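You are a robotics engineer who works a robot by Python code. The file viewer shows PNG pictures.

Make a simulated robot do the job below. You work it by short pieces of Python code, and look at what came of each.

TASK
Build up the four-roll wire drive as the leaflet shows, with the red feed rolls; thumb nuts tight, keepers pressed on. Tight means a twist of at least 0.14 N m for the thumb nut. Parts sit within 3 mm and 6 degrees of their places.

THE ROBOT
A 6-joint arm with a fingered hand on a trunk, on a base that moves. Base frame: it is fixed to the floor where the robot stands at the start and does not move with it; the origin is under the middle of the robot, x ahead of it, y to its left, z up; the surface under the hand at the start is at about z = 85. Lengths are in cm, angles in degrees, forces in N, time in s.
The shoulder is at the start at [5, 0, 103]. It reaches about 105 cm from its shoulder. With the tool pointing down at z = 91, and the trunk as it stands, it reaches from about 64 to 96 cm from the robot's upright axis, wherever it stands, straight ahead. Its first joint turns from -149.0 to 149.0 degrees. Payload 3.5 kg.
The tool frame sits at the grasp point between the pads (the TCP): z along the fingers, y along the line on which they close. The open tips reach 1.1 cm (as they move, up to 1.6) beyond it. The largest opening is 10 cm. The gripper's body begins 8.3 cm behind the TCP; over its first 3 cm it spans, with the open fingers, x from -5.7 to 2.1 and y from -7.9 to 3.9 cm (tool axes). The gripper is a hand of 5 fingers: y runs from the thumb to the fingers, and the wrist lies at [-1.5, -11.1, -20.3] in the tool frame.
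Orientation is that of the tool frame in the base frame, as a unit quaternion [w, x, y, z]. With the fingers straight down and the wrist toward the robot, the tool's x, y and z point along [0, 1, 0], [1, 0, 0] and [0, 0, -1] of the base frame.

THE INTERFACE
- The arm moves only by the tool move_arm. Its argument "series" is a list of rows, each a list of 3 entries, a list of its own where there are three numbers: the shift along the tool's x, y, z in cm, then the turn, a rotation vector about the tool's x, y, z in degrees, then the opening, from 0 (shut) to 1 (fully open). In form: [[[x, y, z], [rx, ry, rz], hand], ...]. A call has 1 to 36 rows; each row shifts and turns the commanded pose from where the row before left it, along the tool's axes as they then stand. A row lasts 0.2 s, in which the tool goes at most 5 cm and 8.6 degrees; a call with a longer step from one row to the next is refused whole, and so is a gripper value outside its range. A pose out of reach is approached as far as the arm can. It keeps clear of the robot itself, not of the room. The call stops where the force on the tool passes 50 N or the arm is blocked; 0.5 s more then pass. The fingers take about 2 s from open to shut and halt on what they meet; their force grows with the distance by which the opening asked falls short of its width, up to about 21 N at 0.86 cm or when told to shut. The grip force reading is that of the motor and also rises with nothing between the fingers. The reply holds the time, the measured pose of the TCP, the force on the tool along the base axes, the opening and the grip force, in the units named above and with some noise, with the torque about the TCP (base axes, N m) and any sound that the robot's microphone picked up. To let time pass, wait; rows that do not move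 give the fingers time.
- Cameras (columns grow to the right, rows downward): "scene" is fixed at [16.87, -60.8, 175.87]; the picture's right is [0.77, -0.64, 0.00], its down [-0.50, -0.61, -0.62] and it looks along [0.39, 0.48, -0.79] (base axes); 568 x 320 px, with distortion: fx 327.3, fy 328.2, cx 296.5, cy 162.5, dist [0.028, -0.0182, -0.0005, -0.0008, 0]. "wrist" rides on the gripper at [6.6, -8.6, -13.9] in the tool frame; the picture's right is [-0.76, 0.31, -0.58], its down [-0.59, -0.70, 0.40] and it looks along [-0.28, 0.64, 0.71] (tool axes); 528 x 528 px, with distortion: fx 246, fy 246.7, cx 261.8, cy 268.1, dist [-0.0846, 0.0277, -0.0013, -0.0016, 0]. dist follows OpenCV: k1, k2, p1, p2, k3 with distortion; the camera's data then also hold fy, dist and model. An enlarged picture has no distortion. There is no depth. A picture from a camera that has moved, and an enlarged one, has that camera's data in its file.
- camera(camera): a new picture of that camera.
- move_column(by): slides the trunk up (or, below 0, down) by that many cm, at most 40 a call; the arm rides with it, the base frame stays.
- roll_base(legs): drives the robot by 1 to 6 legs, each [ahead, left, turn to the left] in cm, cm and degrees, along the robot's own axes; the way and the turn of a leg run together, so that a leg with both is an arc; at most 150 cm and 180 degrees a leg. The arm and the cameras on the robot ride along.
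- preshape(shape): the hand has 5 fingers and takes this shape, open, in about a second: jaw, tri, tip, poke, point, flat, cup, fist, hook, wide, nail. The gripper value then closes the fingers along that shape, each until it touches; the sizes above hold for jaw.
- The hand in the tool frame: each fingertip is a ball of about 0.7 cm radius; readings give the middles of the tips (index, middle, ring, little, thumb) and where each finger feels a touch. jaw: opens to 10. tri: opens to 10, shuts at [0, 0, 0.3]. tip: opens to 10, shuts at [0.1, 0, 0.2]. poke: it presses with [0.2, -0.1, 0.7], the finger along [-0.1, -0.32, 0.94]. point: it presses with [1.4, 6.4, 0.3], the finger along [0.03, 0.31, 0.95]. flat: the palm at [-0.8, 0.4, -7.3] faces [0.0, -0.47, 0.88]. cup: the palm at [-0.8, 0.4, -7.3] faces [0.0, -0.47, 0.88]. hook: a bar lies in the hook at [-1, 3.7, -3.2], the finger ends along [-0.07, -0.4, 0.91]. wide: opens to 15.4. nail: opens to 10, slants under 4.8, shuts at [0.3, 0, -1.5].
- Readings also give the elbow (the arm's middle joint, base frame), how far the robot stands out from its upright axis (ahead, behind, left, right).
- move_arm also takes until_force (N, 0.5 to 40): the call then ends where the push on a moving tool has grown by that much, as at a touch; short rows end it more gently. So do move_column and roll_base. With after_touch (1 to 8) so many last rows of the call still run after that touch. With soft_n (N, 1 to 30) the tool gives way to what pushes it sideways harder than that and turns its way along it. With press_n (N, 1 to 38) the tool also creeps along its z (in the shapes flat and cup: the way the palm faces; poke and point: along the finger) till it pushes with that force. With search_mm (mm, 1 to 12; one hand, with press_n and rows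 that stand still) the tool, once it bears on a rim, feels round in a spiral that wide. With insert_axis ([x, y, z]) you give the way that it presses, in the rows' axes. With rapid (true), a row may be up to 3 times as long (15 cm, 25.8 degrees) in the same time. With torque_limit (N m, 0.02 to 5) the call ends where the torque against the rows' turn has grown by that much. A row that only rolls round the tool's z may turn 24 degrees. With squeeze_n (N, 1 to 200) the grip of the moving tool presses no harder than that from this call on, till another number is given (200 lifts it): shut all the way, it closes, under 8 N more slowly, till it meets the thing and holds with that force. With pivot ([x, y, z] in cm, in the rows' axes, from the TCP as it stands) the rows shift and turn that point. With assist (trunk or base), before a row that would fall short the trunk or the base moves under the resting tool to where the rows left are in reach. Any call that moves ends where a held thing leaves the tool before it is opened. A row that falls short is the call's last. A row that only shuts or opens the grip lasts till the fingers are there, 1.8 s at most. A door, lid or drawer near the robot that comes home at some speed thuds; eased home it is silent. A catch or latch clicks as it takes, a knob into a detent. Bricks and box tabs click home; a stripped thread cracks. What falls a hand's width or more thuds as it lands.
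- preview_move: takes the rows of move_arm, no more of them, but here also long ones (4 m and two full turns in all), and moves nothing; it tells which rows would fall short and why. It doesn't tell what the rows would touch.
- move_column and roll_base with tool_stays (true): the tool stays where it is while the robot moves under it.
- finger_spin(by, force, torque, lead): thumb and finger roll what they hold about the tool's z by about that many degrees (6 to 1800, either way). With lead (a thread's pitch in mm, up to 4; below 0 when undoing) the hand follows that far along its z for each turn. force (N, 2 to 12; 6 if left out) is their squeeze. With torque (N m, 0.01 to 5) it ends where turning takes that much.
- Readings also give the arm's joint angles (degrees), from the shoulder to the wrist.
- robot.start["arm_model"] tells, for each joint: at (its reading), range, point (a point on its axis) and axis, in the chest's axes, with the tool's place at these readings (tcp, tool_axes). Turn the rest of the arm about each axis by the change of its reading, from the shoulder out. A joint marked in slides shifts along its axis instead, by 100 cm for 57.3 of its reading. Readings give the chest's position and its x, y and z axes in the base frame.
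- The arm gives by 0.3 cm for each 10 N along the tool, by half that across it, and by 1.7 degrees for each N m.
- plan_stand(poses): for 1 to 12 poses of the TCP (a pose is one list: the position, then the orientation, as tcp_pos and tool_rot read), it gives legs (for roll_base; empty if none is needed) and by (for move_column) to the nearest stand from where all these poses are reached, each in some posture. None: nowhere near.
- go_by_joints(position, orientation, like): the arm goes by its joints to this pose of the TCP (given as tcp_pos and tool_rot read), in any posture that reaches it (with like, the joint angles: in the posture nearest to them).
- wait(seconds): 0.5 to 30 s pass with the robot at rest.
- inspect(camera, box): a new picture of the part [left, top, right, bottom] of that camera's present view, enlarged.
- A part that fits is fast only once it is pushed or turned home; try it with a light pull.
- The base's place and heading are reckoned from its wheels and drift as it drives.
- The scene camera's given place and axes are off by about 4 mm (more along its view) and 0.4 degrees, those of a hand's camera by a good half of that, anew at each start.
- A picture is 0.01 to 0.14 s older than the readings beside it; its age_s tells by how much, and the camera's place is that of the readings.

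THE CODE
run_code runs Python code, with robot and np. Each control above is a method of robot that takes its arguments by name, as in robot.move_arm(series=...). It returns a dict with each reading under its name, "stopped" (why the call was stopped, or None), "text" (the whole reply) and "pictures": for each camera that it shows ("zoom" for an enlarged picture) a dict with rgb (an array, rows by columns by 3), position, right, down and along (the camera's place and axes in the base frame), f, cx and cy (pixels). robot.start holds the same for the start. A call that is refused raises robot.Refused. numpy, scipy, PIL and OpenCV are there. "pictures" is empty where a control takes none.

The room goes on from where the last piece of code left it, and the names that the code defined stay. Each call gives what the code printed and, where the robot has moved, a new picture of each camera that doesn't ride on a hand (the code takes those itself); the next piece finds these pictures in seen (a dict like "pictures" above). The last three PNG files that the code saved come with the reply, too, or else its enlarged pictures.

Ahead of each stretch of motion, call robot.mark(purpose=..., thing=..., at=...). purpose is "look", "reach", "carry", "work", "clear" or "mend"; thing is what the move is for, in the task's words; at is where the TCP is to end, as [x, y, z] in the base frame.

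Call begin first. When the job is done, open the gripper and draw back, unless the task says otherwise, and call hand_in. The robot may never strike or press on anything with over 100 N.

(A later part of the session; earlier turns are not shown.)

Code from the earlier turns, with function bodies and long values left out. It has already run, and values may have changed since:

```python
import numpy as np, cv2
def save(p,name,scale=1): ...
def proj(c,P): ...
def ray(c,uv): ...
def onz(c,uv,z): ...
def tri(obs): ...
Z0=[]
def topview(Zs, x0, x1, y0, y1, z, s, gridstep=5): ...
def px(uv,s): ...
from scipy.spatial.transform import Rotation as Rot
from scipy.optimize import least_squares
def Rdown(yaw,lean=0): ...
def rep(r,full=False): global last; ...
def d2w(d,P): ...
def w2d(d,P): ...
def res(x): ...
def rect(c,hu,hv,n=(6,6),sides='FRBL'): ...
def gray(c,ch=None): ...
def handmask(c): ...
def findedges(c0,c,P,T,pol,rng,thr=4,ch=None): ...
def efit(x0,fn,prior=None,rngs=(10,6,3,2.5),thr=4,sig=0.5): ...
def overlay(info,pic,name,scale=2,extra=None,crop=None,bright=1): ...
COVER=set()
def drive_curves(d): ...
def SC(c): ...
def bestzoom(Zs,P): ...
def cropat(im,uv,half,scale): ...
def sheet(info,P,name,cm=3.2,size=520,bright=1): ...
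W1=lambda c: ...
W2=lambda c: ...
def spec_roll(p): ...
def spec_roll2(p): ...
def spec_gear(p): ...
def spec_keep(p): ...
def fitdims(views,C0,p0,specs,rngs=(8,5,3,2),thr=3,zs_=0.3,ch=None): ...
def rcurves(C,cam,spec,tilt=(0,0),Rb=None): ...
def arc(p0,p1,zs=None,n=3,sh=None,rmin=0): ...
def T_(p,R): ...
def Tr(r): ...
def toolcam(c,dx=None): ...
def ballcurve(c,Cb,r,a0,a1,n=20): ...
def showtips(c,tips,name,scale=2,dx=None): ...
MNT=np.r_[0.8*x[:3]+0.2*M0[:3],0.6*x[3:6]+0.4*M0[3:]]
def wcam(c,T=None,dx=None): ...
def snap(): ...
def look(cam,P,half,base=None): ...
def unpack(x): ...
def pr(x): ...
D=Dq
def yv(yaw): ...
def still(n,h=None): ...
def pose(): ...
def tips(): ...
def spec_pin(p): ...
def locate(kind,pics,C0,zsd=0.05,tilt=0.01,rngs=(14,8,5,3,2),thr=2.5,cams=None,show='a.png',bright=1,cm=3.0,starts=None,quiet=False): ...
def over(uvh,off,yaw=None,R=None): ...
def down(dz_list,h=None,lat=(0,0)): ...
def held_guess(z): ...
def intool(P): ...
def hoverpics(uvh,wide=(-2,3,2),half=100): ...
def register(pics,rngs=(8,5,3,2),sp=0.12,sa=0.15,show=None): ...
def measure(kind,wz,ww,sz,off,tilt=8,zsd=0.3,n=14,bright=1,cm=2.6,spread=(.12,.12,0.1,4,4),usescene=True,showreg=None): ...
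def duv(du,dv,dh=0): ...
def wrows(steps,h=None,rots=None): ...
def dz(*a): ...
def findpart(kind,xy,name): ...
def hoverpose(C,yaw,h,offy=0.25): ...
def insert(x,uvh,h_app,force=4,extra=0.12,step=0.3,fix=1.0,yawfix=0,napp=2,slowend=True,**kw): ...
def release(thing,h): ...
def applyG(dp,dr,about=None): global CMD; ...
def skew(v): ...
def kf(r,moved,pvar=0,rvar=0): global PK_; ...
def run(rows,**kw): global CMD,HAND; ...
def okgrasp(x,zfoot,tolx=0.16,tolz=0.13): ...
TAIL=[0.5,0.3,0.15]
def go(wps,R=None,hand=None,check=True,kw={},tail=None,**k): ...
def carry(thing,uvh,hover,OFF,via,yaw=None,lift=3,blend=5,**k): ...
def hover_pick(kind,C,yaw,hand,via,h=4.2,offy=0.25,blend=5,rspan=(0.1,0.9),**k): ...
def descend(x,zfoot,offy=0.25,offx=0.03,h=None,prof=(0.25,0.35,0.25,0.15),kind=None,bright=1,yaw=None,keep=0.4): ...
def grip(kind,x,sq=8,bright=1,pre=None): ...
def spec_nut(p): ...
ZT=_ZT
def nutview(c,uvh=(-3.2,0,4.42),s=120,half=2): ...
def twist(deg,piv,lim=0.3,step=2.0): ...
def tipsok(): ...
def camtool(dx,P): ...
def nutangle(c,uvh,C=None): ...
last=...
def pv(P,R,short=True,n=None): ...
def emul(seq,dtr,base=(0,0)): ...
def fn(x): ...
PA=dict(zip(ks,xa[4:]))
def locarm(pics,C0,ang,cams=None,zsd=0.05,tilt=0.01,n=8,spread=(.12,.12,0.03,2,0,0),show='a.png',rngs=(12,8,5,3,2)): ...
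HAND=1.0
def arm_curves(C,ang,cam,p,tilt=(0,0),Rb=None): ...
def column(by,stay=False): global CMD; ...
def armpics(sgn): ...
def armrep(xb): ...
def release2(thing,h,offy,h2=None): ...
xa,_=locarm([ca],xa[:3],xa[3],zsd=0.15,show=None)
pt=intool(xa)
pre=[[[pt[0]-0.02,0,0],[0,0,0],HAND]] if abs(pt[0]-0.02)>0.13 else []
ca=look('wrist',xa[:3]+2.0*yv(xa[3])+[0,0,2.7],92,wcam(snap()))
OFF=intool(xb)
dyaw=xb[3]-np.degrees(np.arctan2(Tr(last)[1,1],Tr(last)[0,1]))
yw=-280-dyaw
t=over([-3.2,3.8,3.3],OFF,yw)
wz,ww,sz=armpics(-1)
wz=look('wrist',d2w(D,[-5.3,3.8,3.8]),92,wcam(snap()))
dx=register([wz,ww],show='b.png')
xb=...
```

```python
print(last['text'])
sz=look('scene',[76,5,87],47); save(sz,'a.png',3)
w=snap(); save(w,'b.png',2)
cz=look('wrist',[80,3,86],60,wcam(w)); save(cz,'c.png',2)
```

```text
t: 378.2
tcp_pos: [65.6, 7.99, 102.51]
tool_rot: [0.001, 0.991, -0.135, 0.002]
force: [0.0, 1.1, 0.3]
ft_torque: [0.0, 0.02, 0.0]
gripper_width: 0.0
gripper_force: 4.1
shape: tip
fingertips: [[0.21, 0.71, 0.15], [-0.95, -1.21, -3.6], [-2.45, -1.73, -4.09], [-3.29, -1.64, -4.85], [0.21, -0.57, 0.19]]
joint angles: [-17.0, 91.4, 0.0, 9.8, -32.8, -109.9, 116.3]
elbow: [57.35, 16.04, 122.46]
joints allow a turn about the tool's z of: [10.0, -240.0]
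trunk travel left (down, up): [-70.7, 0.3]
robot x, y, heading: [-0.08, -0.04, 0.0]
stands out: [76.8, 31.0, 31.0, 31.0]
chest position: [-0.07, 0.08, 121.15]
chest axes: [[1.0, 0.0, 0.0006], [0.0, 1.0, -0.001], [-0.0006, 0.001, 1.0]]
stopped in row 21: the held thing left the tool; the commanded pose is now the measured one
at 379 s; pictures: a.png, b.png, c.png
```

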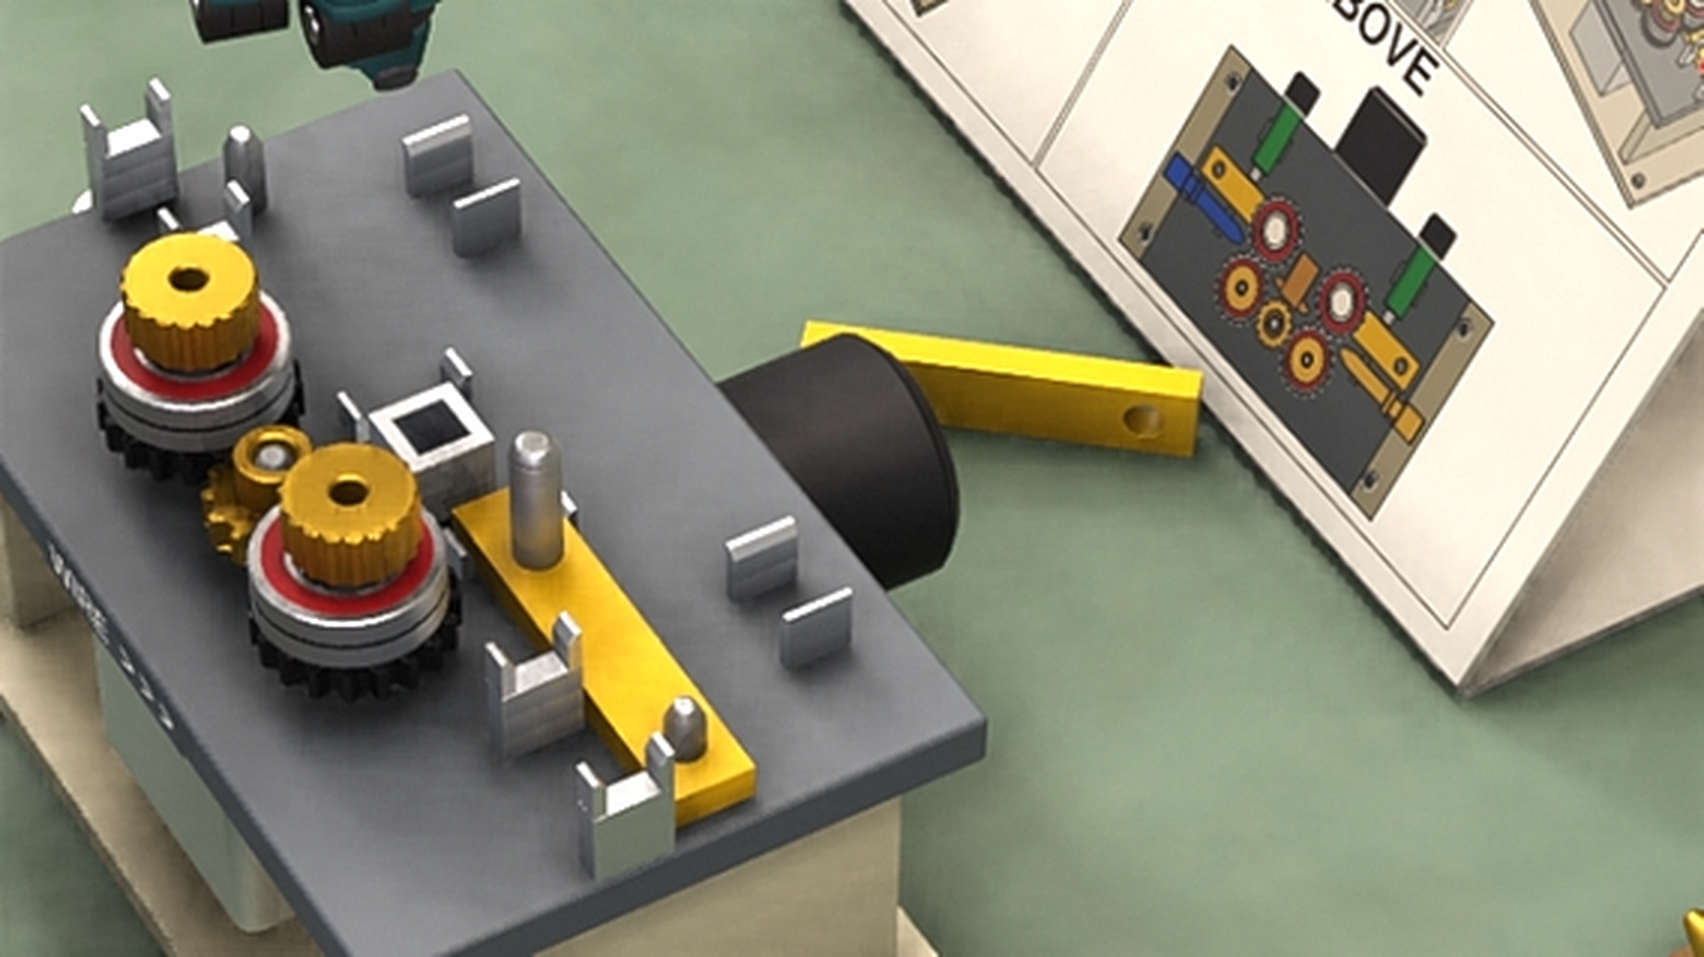

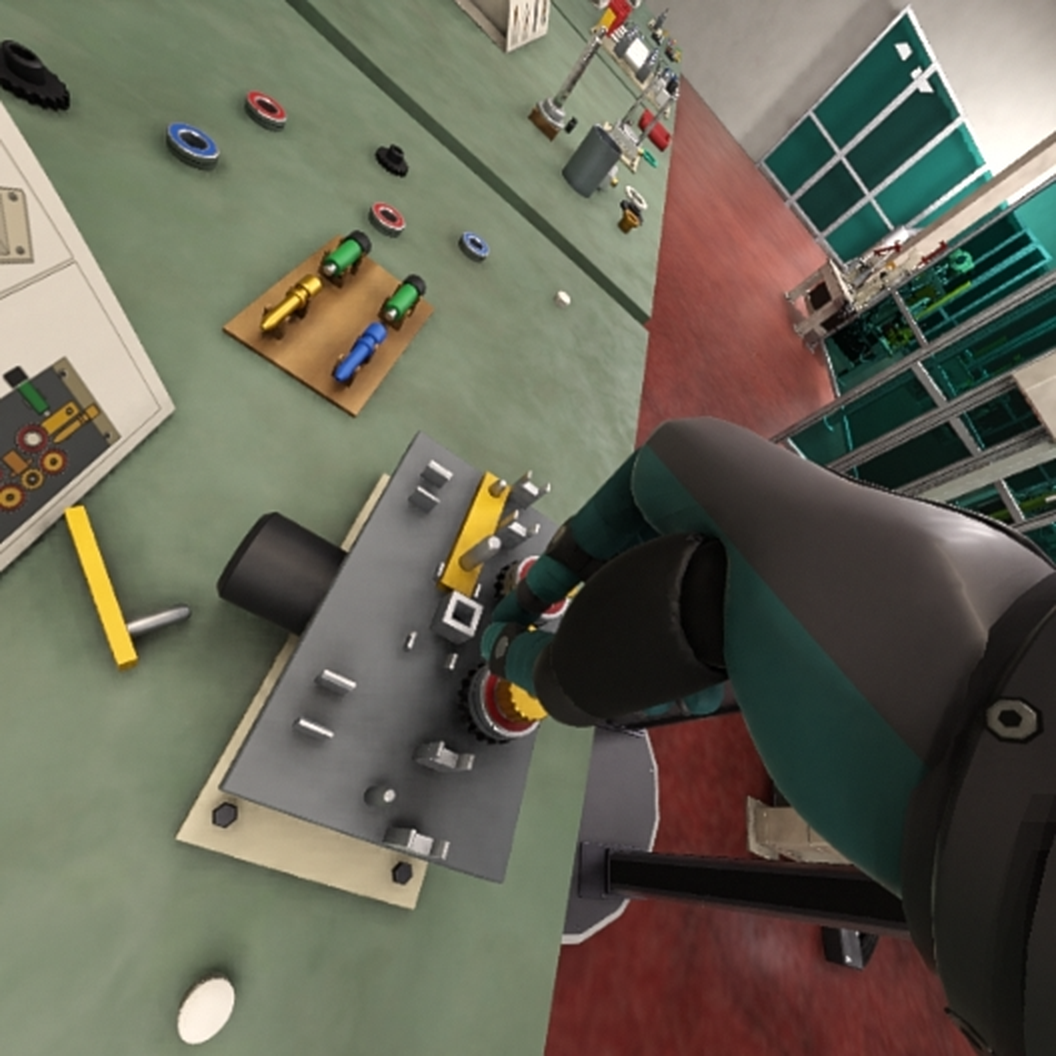

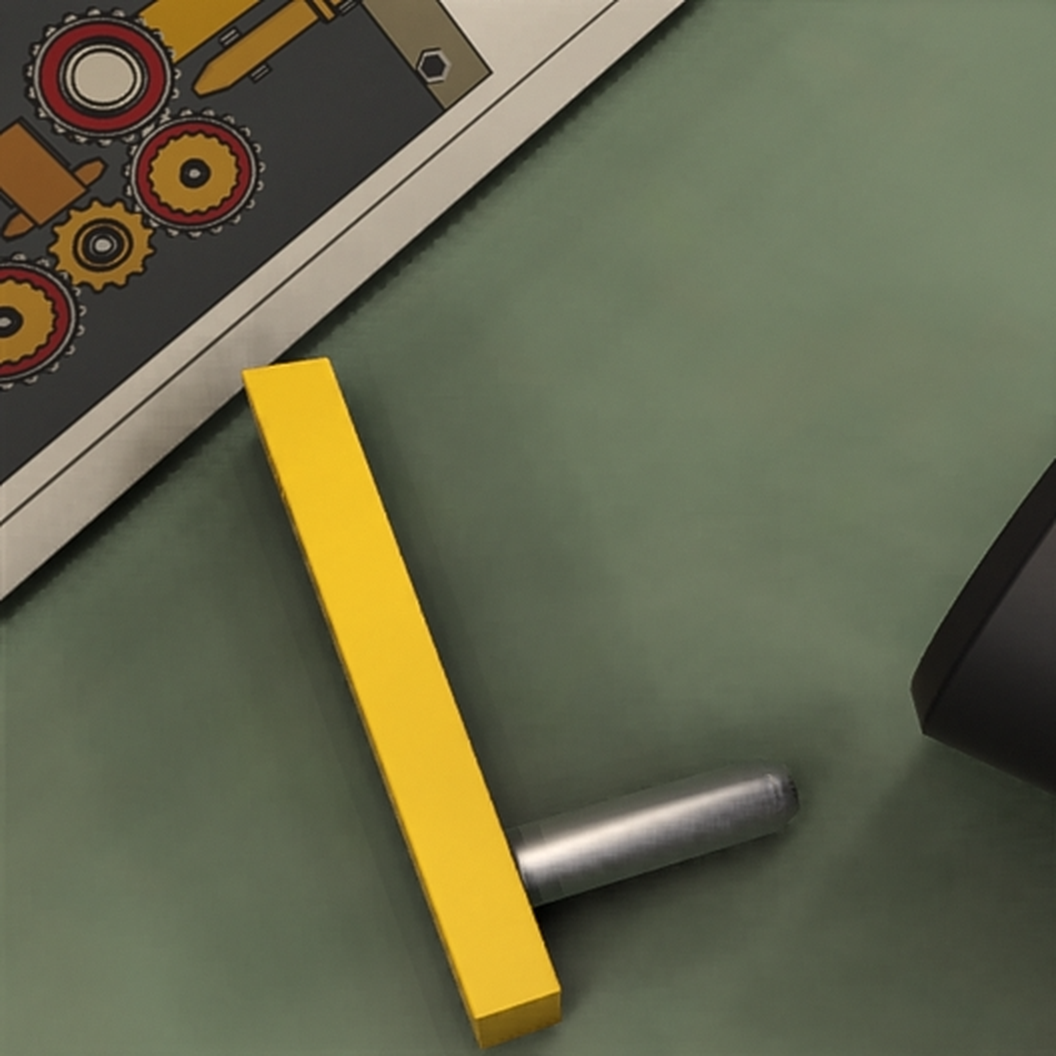

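```python
cw=wcam(cz,dx=dx); cs_=SC(sz)
FP={}
for n,a,b in (('hole_back',(1201,371),(244,371)),('hole_front',(1199,393),(329,358)),('ax_back',(807,321),(474,1018))):
    FP[n],e=tri([(cs_,px(a,3)),(cw,px(b,2))]); print(n,FP[n],e)
zt=np.mean([p[2] for p in FP.values()])
print('ax_front',onz(cw,px((559,991),2),zt),'axle tip',onz(cw,px((797,790),2),ZT+0.9),'root',onz(cw,px((520,866),2),ZT+0.9))
# motor: end circle
ww_=wcam(w,dx=dx)
def motor(x):
    a=np.radians(np.linspace(0,360,200)); return d2w(D,np.stack([x[0]*np.cos(a),x[1]+0*a,x[2]+x[0]*np.sin(a)],1))
pts=[(cs_,px(p,3)) for p in ((860,337),(905,365),(945,430),(958,500),(945,566))]+[(ww_,px(p,2)) for p in ((275,513),(240,545),(218,583))]
def rr(x): return [np.min(np.linalg.norm(proj(c,motor(x))-uv,axis=1)) for c,uv in pts]
s=least_squares(rr,[2.6,14,-4.5],diff_step=1e-2); print('motor r,v,h',s.x,np.round(s.fun,1),d2w(D,[0,s.x[1],s.x[2]]))
print('leaflet bottom',onz(cs_,px((1462,697),3),ZT),onz(cs_,px((840,0),3),ZT), 'plate back',w2d(D,onz(cs_,px((458,69),3),D['z'])),w2d(D,onz(cs_,px((985,718),3),D['z'])))
tc=toolcam(w,MNT)
for n,uv,rp in (('tip',(503,645),22),('prox',(532,662),26),('mcp',(578,682),42),('base',(660,615),75),('idxPIP',(565,548),20),('idxMCP',(660,470),40)):
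    d=ray(tc,px(uv,2)); tt=(0.2-tc['position'][0])/d[0]; P=tc['position']+tt*d; print(n,P,'r',round(rp/2/246*(tt*d@tc['along']),2))
```

```text
hole_back [83.25  2.78 87.01] [np.float64(0.04), np.float64(0.04)]
hole_front [82.68  2.29 87.06] [np.float64(0.08), np.float64(0.08)]
ax_back [77.9   9.29 86.96] [np.float64(0.02), np.float64(0.02)]
ax_front [77.27  8.84 87.01] axle tip [76.1   5.56 85.92] root [78.38  7.32 85.92]
motor r,v,h [ 2.46 13.81 -4.18] [0.2 0.8 1.5 0.6 0.3 2.6 0.8 0.4] [74.84  2.95 89.84]
leaflet bottom [82.42 -6.27 85.02] [86.7  18.36 85.02] plate back [-10.31   9.43   0.  ] [10.29  9.36  0.  ]
tip [ 0.2  -0.55  0.15] r 0.76
prox [ 0.2  -1.83 -2.19] r 0.77
mcp [ 0.2  -3.05 -4.69] r 1.02
base [ 0.2  -1.88 -7.1 ] r 1.68
idxPIP [ 0.2   3.08 -1.8 ] r 0.73
idxMCP [ 0.2   4.2  -6.14] r 1.27
at 379 s; pictures: none, as the robot has not moved
```

```python
def Rarm(ang,tilt=(0,0),roll=0):
    return Rot.from_rotvec(np.radians([tilt[0],tilt[1],0])).as_matrix()@Rot.from_euler('z',ang,degrees=True).as_matrix()@Rot.from_euler('x',roll,degrees=True).as_matrix()
E0=np.array([77.6,9.07,0]); ex=yv(-50.6); G=E0+3.8*ex; G[2]=86.72; ywf=39.4
robot.mark(purpose='mend',thing='second pressure arm',at=G.tolist())
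rep(robot.preshape(shape='tri')); HAND=1.0
go([[74,7,104],G+[0,0,14],G+[0,0,3]],Rdown(ywf),hand=0.24,blend=5,rspan=(0,0.55),hspan=(0,0.3),tail=TAIL,w=8.4); tips()
cz=look('wrist',G,75,wcam(snap())); save(cz,'a.png',2)
```

```text
t379.9 tcp [ 65.61   7.98 102.49] yaw -105.5 z_ax [0.004, -0.003, -1.0] F [ 0.2  0.5 -0.8] w 9.59 gf 0.1 stop: None
t387.4 tcp [80.09  6.24 90.49] yaw 39.4 z_ax [0.001, -0.003, -1.0] F [-0.5  0.5 -0.3] w 2.35 gf 0.1 stop: None
   > joints allow a turn about the tool's z of: [160.0, -70.0]
   read-cmd [ 0.08  0.11 -0.25] [-0.15 -0.05  0.03]
t388.5 tcp [79.99  6.02 89.43] yaw 39.4 z_ax [0.0, -0.004, -1.0] F [0.  0.1 0.1] w 2.35 gf 0.1 stop: None
   > joints allow a turn about the tool's z of: [150.0, -70.0]
   read-cmd [-0.04 -0.15 -0.21] [-0.23 -0.03 -0.  ]
tips [0.87, 1.93, 0.4] [-0.97, 1.89, 0.39] [-0.02, -2.03, 0.23]
at 388 s; pictures: scene, a.png
```

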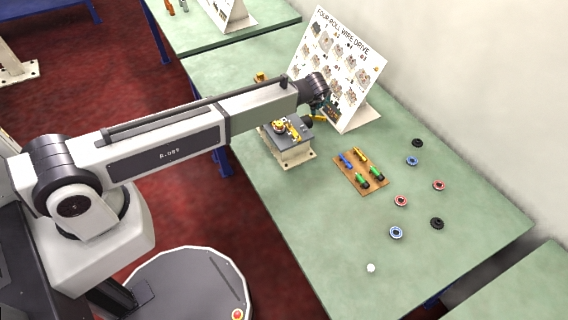

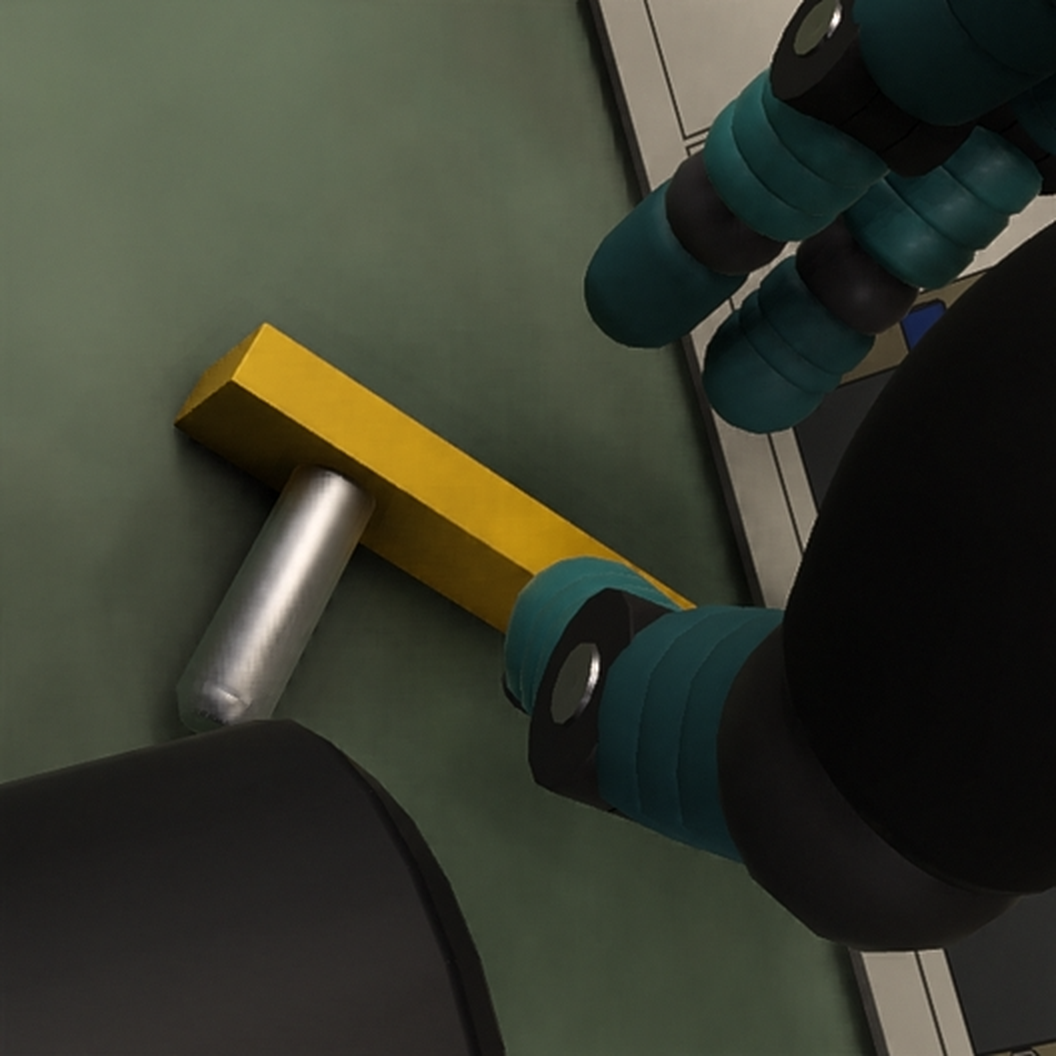

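```python
cw=wcam(cz); zt=ZT+1.83
a=onz(cw,px((264,323),2),zt); b=onz(cw,px((233,377),2),zt); c=onz(cw,px((694,607),2),zt); print(intool(a),intool(b),intool(c), intool(onz(cw,px((174,423),2),ZT+0.02)))
mid=(a+b)/2; ex=(c-a)/np.linalg.norm(c-a); G2=mid+3.85*ex; G2[2]=ZT+0.02; print(G2,np.degrees(np.arctan2(ex[1],ex[0])))
ywf=np.degrees(np.arctan2(ex[1],ex[0]))+90
P0,R0=pose(); e=Tr(last)[:3,3]-P0
tg=G2-Rdown(ywf)@np.array([0,0.15,1.62])-e*[0.4,0.4,1]
go([tg],Rdown(ywf),v=1.0,nmin=4,rspan=(0,0.5),kw=dict(until_force=4))
if not last['stopped']:
    run(still(1,0.0)+still(1,0.0),squeeze_n=9); tips()
    cz=look('wrist',G2+[0,0,1],75,wcam(snap())); save(cz,'a.png',1.5)
```

```text
[3.92 0.14 2.57] [ 3.9  -0.58  2.57] [-2.19  0.18  2.59] [ 3.89 -0.54  4.38]
[79.8   5.93 85.04] -50.1827282968448
t390.1 tcp [79.72  5.84 86.97] yaw 39.8 z_ax [-0.005, 0.003, -1.0] F [-0.4 -0.7  0.3] w 2.35 gf 0.2 stop: None
   > joints allow a turn about the tool's z of: [150.0, -70.0]
   read-cmd [ 0.02 -0.04  0.15] [0.15 0.31 0.02]
t391.6 tcp [79.73  5.85 86.99] yaw 39.8 z_ax [-0.005, 0.003, -1.0] F [-0.1  0.4 -0.4] w 0.64 gf 8.9 stop: None
   > mean force: [0.15, 0.07, -0.13]
   > touch: [[1.01, 0.78, 0.26], [-0.69, 0.18, 0.33], -, -, [-0.1, -0.4, 0.29]]
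   > joints allow a turn about the tool's z of: [150.0, -70.0]
   read-cmd [ 0.03 -0.02  0.15] [0.13 0.27 0.02]
tips [0.74, 1.31, 0.33] [-1.0, 0.68, 0.4] [0.12, -0.94, 0.24]
at 392 s; pictures: scene, a.png
```

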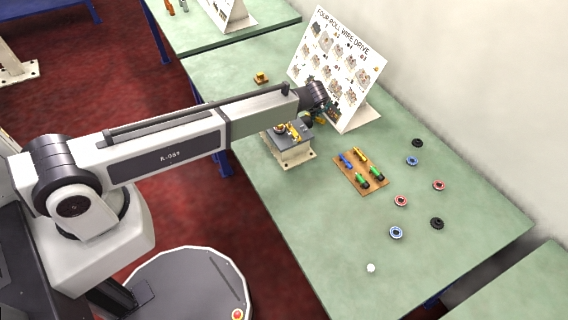

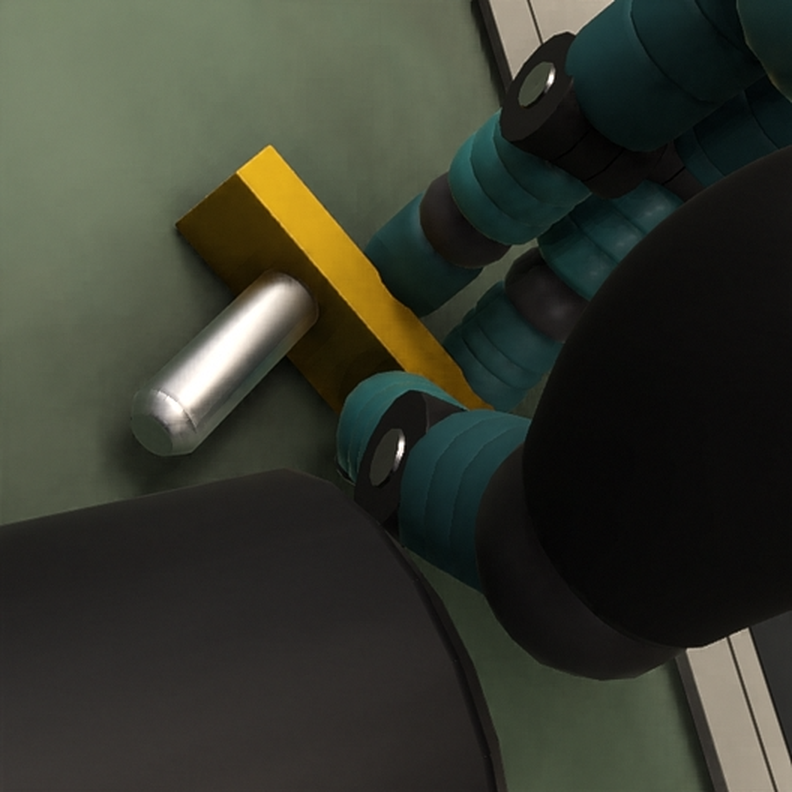

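```python
def pnp(obs,R0,p0,w=1):
    def f(x):
        R=Rot.from_rotvec(x[3:]).as_matrix()@R0
        return np.concatenate([proj(c,R@np.array(P,float)+x[:3])-uv for c,P,uv in obs]+[(x[:3]-p0)*0.3*w,x[3:]*1*w])
    s=least_squares(f,np.r_[p0,0,0,0]); return s.x[:3],Rot.from_rotvec(s.x[3:]).as_matrix()@R0,np.round(s.fun[:2*len(obs)],1)
cw=wcam(cz)
# arm frame: x to the hole, z along the axle, y across
R0a=np.array([yv(-31),[0,0,1.],np.cross(yv(-31),[0,0,1.])]).T
obs=[(cw,(-1.81,0.9,0),px((271,145),1.5)),(cw,(-1.81,0.9,0.8),px((237,174),1.5)),(cw,(-1.81,-0.9,0.8),px((176,225),1.5)),(cw,(0,0,3.68),px((153,437),1.5))]
pa,Ra,e=pnp(obs,R0a,np.array([78.5,7.7,86.0])); print(pa,Ra,e,sep='\n'); print('dir',np.degrees(np.arctan2(Ra[1,0],Ra[0,0])),'in tool',intool(pa),intool(pa+Ra@[2,0.9,0.4]))
sz=look('scene',[80,5,87],47); save(sz,'a.png',2.5); print(last['text'])
```

```text
[79.34  7.89 86.05]
[[ 0.39  0.04 -0.92]
 [-0.92  0.02 -0.39]
 [ 0.    1.    0.05]]
[ 0.6 -0.2 -0.5  0.2 -0.2  0.   0.1 -0.1]
dir -67.20713190827445 in tool [1.81 1.01 0.95] [0.01 0.08 0.02]
t: 391.6
tcp_pos: [79.73, 5.85, 86.99]
tool_rot: [-0.003, 0.424, 0.906, 0.0]
force: [-0.1, 0.4, -0.4]
mean force: [0.15, 0.07, -0.13]
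ft_torque: [0.0, 0.0, 0.02]
gripper_width: 0.64
gripper_force: 8.9
shape: tri
fingertips: [[0.74, 1.31, 0.33], [-1.0, 0.68, 0.4], [-2.31, -1.7, -4.32], [-3.27, -1.54, -5.21], [0.12, -0.94, 0.24]]
touch: [[1.01, 0.78, 0.26], [-0.69, 0.18, 0.33], -, -, [-0.1, -0.4, 0.29]]
joint angles: [2.2, 78.2, 0.0, 11.9, 30.3, -53.4, -54.8]
elbow: [62.36, -2.09, 109.26]
joints allow a turn about the tool's z of: [150.0, -70.0]
trunk travel left (down, up): [-70.7, 0.3]
robot x, y, heading: [-0.08, -0.04, 0.0]
stands out: [85.4, 31.0, 31.0, 31.0]
chest position: [-0.04, 0.04, 121.15]
chest axes: [[1.0, 0.0, 0.0003], [0.0, 1.0, -0.0007], [-0.0003, 0.0007, 1.0]]
at 392 s; pictures: a.png
```

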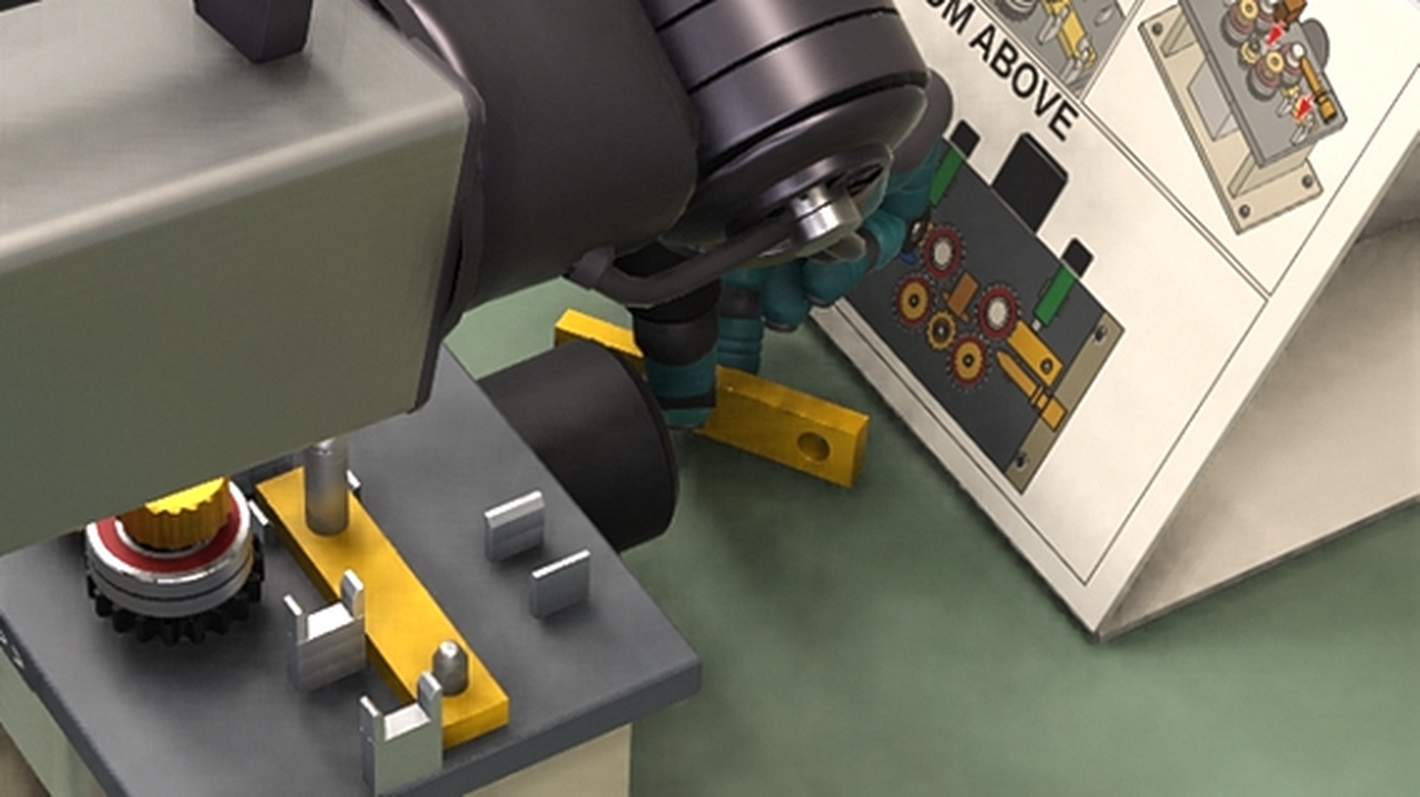

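```python
run(still(1,0.2)+down([0.25,0.15],h=0.2)+still(1,0.2)+still(1,0.0)+still(1,0.0),squeeze_n=8); tips()
run(down([-0.3,-0.6,-0.6])); tips()
cz=look('wrist',held_guess(1),75,wcam(snap())); save(cz,'a.png',1.5)
```

```text
t394.5 tcp [79.85  5.85 86.55] yaw 39.8 z_ax [-0.005, 0.003, -1.0] F [ 0.2 -0.1 -0.5] w 0.82 gf 7.8 stop: None
   > mean force: [-0.06, -0.07, 0.17]
   > touch: [[0.86, 0.9, 0.36], [-0.74, 0.39, 0.23], -, -, [-0.06, -0.22, 0.19]]
   > joints allow a turn about the tool's z of: [150.0, -70.0]
   read-cmd [ 0.15 -0.02  0.11] [0.13 0.27 0.02]
tips [0.81, 1.44, 0.38] [-0.96, 0.96, 0.39] [0.11, -0.76, 0.21]
t395.6 tcp [79.96  5.78 88.02] yaw 39.8 z_ax [-0.005, 0.003, -1.0] F [-0.4  0.4 -0.1] w 0.67 gf 7.6 stop: None
   > touch: [[0.88, 0.69, 0.29], [-0.75, 0.42, 0.3], -, -, [-0.16, -0.29, 0.25]]
   > joints allow a turn about the tool's z of: [160.0, -70.0]
   read-cmd [ 0.26 -0.09  0.08] [0.13 0.27 0.02]
tips [0.83, 1.17, 0.3] [-0.91, 0.89, 0.32] [-0.08, -0.82, 0.27]
at 396 s; pictures: scene, a.png
```

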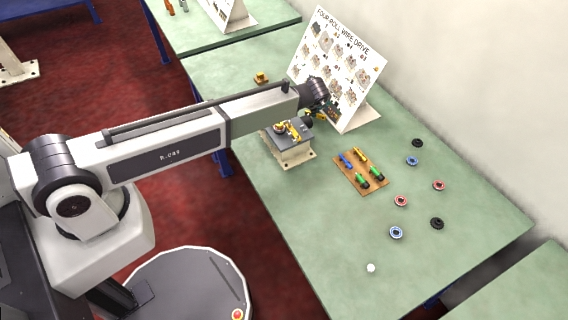

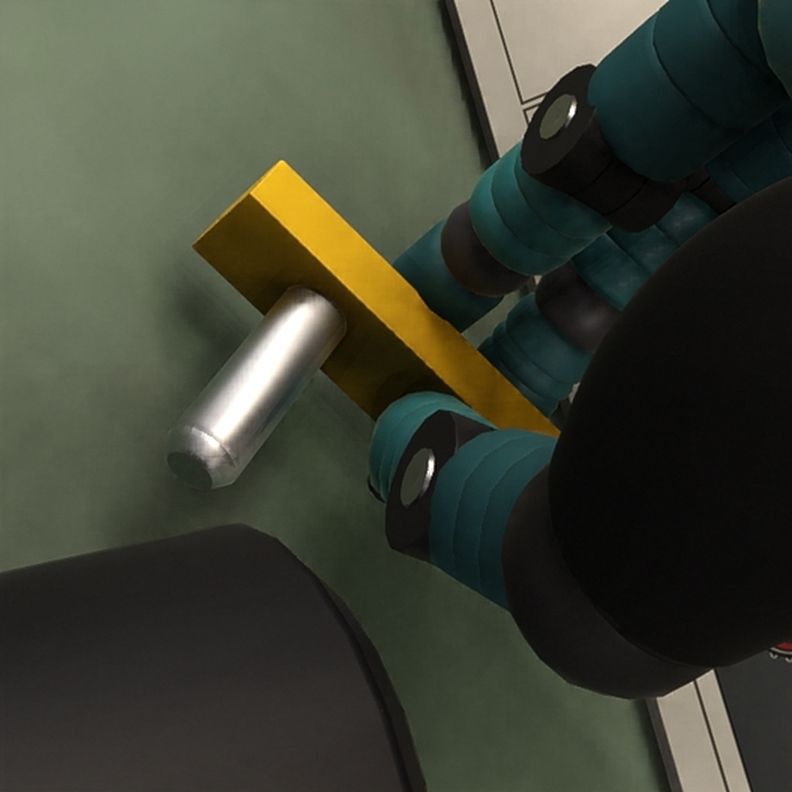

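```python
print(PA)
s=robot.camera(camera='scene'); w=robot.camera(camera='wrist')
from PIL import Image
Image.fromarray(s['pictures']['scene']['rgb']).resize((1136,640)).save('a.png')
Image.fromarray(w['pictures']['wrist']['rgb']).resize((1056,1056)).save('b.png')
print(w['text'])
```

```text
{'a': 1.81, 'b': 6.69, 'w': np.float64(0.8973533686560908), 't': 0.8, 'L': 5.6, 'rh': np.float64(0.43663670030587703), 'ra': np.float64(0.4949965308919162), 'H': 3.68, 'rt': np.float64(0.3491009240852079)}
taken
at 396 s; pictures: a.png, b.png
```

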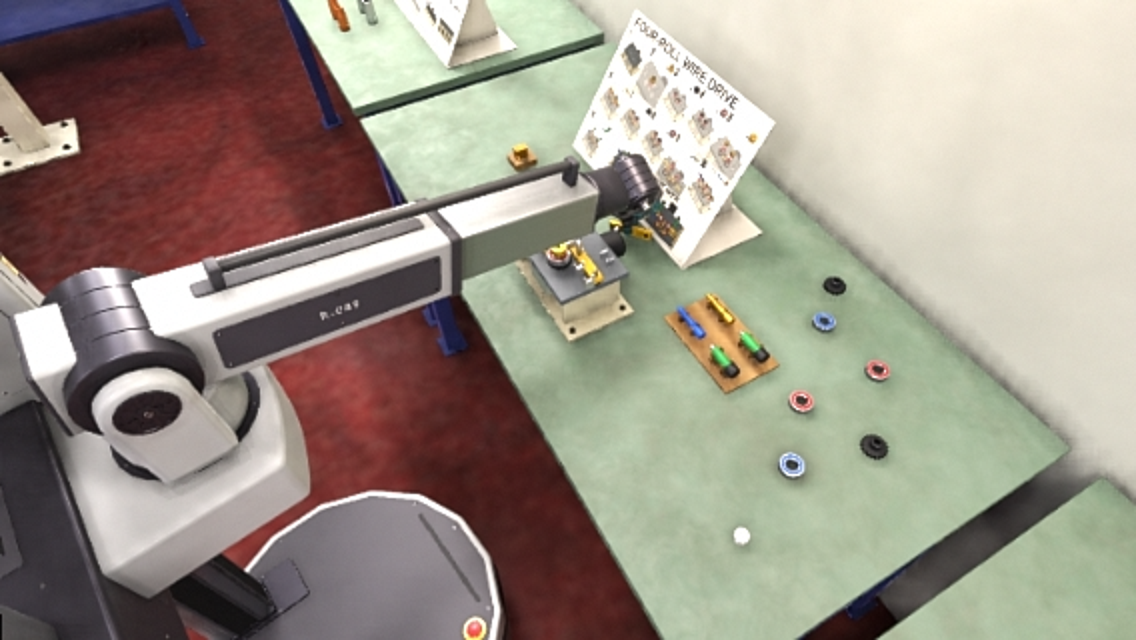

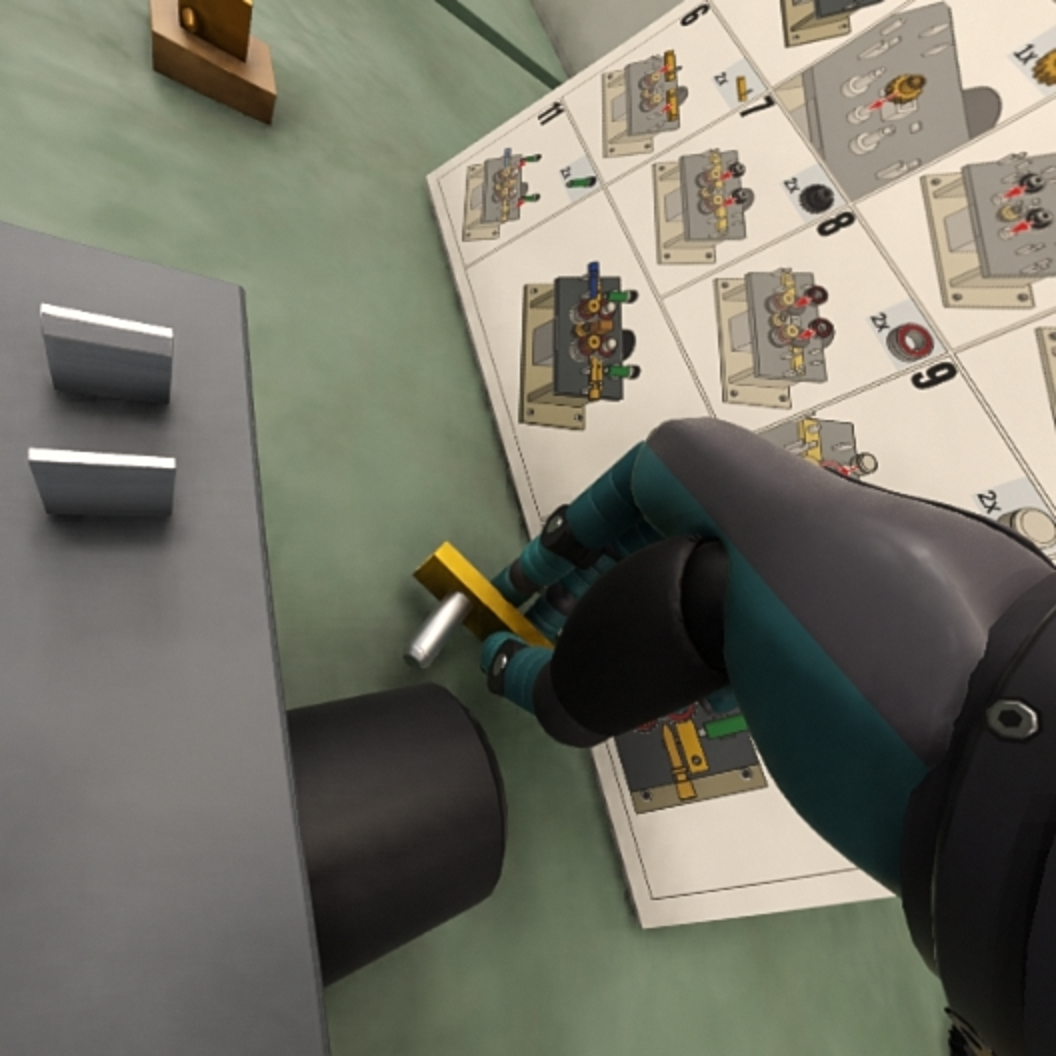

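```python
w=snap(); Pc=(Tr(last)@np.r_[1.2,-0.6,0.5,1])[:3]
cz=look('wrist',Pc,55,wcam(w)); sz=look('scene',(Tr(last)@np.r_[-1.2,0,0.5,1])[:3],27)
save(cz,'a.png',1.5); save(sz,'b.png',2); print(cz['rgb'].shape,sz['rgb'].shape)
```

```text
(528, 528, 3) (319, 568, 3)
at 396 s; pictures: a.png, b.png
```

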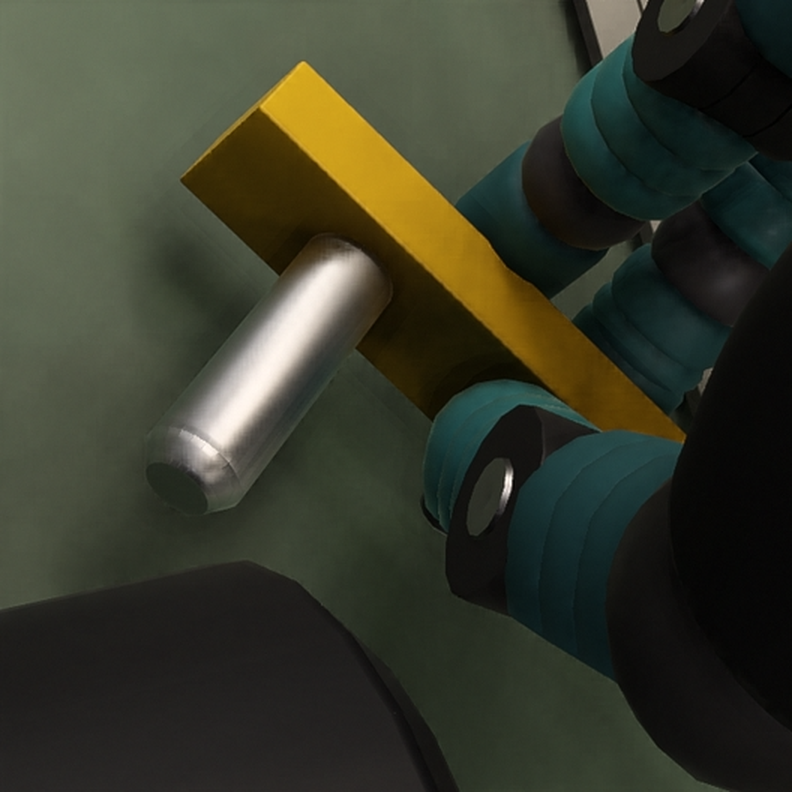

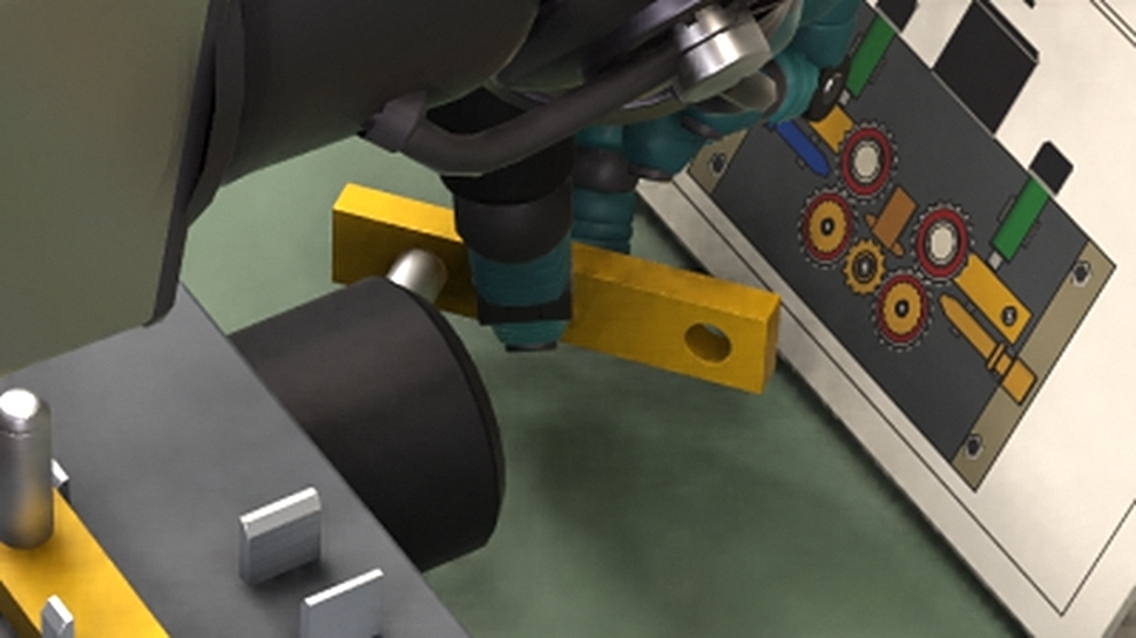

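```python
T=Tr(last); wc=wcam(cz); sc=SC(sz)
obs=[(wc,[-1.81,.9,0],px((305,62),1.5)),(wc,[-1.81,.9,.8],px((260,106),1.5)),(wc,[-1.81,-.9,.8],px((181,179),1.5)),(wc,[0,0,3.68],px((177,489),1.5)),
(sc,[-1.81,.9,0],px((349,183),2)),(sc,[-1.81,.9,.8],px((333,209),2)),(sc,[-1.81,-.9,.8],px((333,279),2)),(sc,[6.69,.9,0],px((781,295),2)),(sc,[6.69,.9,.8],px((765,321),2)),(sc,[6.69,-.9,.8],px((760,393),2))]
Rin=np.array([[-1,0,0],[0,0,-1],[0,-1,0.]]).T
pB,RB,res=pnp(obs,T[:3,:3]@Rin,(T@[1.8,0.5,0.5,1])[:3]); print(res)
pin=intool(pB); Rin=T[:3,:3].T@RB; print('arm origin in tool',pin,'\n',Rin.round(3))
for nm,q in dict(A0=[-1.81,-.9,0],A1=[6.69,-.9,0],B0=[-1.81,.9,0],B1=[6.69,.9,0]).items(): print(nm,pin+Rin@q)
tp=np.array(last['fingertips']); print('tips in arm frame',[(Rin.T@(t-pin)).round(2) for t in tp[[0,1,4]]])
```

```text
[ 1.3 -3.2 -0.2 -0.3  0.5  1.  -0.5  0.8 -0.9  0.5 -0.8  0.8 -0.6  2.6  0.  -0.5  0.8  0.4  1.1  1.1]
arm origin in tool [2.01 0.85 0.39] 
 [[-0.98  0.03  0.21]
 [-0.21  0.03 -0.98]
 [-0.04 -1.   -0.02]]
A0 [3.74 1.2  1.36]
A1 [-4.56 -0.56  1.03]
B0 [ 3.81  1.25 -0.44]
B1 [-4.5  -0.51 -0.77]
tips in arm frame [array([ 1.09,  0.06, -0.56]), array([ 2.84, -0.03, -0.64]), array([2.39, 0.  , 1.2 ])]
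at 396 s; pictures: none, as the robot has not moved
```

```python
im=topview(Z0,45,90,5,50,ZT,16); Image.fromarray(im).save('a.png')
def layR(delta,lam):
    # arm x along direction delta, arm tilted: theta=90-lam from flat; forward = delta+90
    ax=yv(delta); fw=yv(delta+90); up=np.array([0,0,1.]); th=np.radians(90-lam)
    ay=fw*np.cos(th)+up*np.sin(th); az=np.cross(ax,ay)
    Rw=np.stack([ax,ay,az],1); return Rw@Rin.T,Rw
for delta in (0,20,30,40,50):
    R,Rw=layR(delta,22)
    print(delta,'tool y',R[:,1].round(2),'z',R[:,2].round(2),pv([61,27,86.3],R))
```

```text
0 tool y [-0.21  0.92 -0.34] z [-0.04 -0.36 -0.93] every row is in reach
20 tool y [-0.51  0.79 -0.34] z [ 0.08 -0.35 -0.93] every row is in reach
30 tool y [-0.64  0.69 -0.34] z [ 0.14 -0.33 -0.93] every row is in reach
40 tool y [-0.75  0.57 -0.34] z [ 0.2  -0.3  -0.93] every row is in reach
50 tool y [-0.84  0.43 -0.34] z [ 0.25 -0.26 -0.93] every row is in reach
at 396 s; pictures: scene, a.png
```

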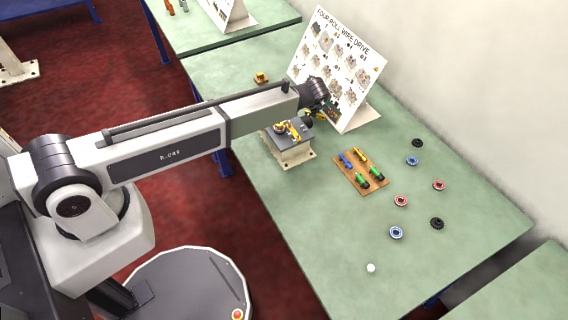

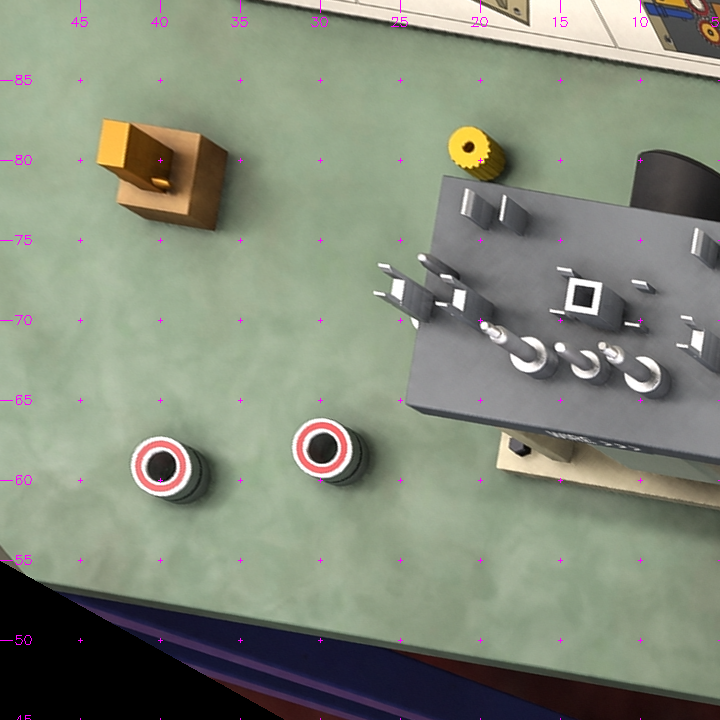

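```python
delta=30; Rl,Rw=layR(delta,20)
Amid=pin+Rin@np.array([2.4,-.9,0])
tgt=np.array([62,29,ZT+0.0])-Rl@Amid
print('tcp at touch',tgt)
robot.mark(purpose='mend',thing='yellow arm',at=tgt.tolist())
p0=pose()[0]
hov=tgt+[0,0,0.8]
go([p0+[0,0.8,4],[77.5,17,96],[66,27.5,93],hov+[0,0,2.5],hov],Rl,blend=4,rspan=(0.2,0.92),tail=TAIL,v=3.6); tips()
w=snap(); Pc=(Tr(last)@np.r_[0.5,-0.6,0.5,1])[:3]
cz=look('wrist',Pc,66,wcam(w)); sz=look('scene',(Tr(last)@np.r_[-1.2,0,0.5,1])[:3],27)
def drawarm(c,cam,p,R,s):
    im=np.ascontiguousarray(cv2.resize(np.asarray(c['rgb']).astype(np.uint8),None,fx=s,fy=s,interpolation=cv2.INTER_CUBIC))
    for q in [[x,y,z] for x in (-1.81,6.69) for y in (-.9,.9) for z in (0,.8)]+[[0,0,3.68]]:
        uv=(proj(cam,p+R@np.array(q,float))+0.5)*s-0.5; cv2.circle(im,tuple(int(round(v)) for v in uv),3,(255,0,255),-1)
    return Image.fromarray(im)
T=Tr(last); pw=(T@np.r_[pin,1])[:3]; Rww=T[:3,:3]@Rin
drawarm(cz,wcam(cz),pw,Rww,1.5).save('a.png'); drawarm(sz,SC(sz),pw,Rww,1.5).save('b.png')
print('A0',pw+Rww@[-1.81,-.9,0],'A1',pw+Rww@[6.69,-.9,0])
```

```text
tcp at touch [61.78 28.89 86.29]
t401.4 tcp [61.87 28.96 87.2 ] yaw 132.5 z_ax [0.123, -0.296, -0.947] F [-0.5 -0.6  0.4] w 0.63 gf 7.7 stop: None
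   > touch: [[0.94, 0.74, 0.33], [-0.81, 0.36, 0.31], -, -, [-0.22, -0.3, 0.2]]
   > joints allow a turn about the tool's z of: [240.0, -50.0]
   read-cmd [0.09 0.07 0.11] [ 0.2   0.23 -0.03]
tips [0.83, 1.17, 0.3] [-0.91, 0.89, 0.32] [-0.03, -0.9, 0.22]
A0 [58.44 26.97 85.94] A1 [65.8  31.22 85.92]
at 401 s; pictures: scene, a.png, b.png
```

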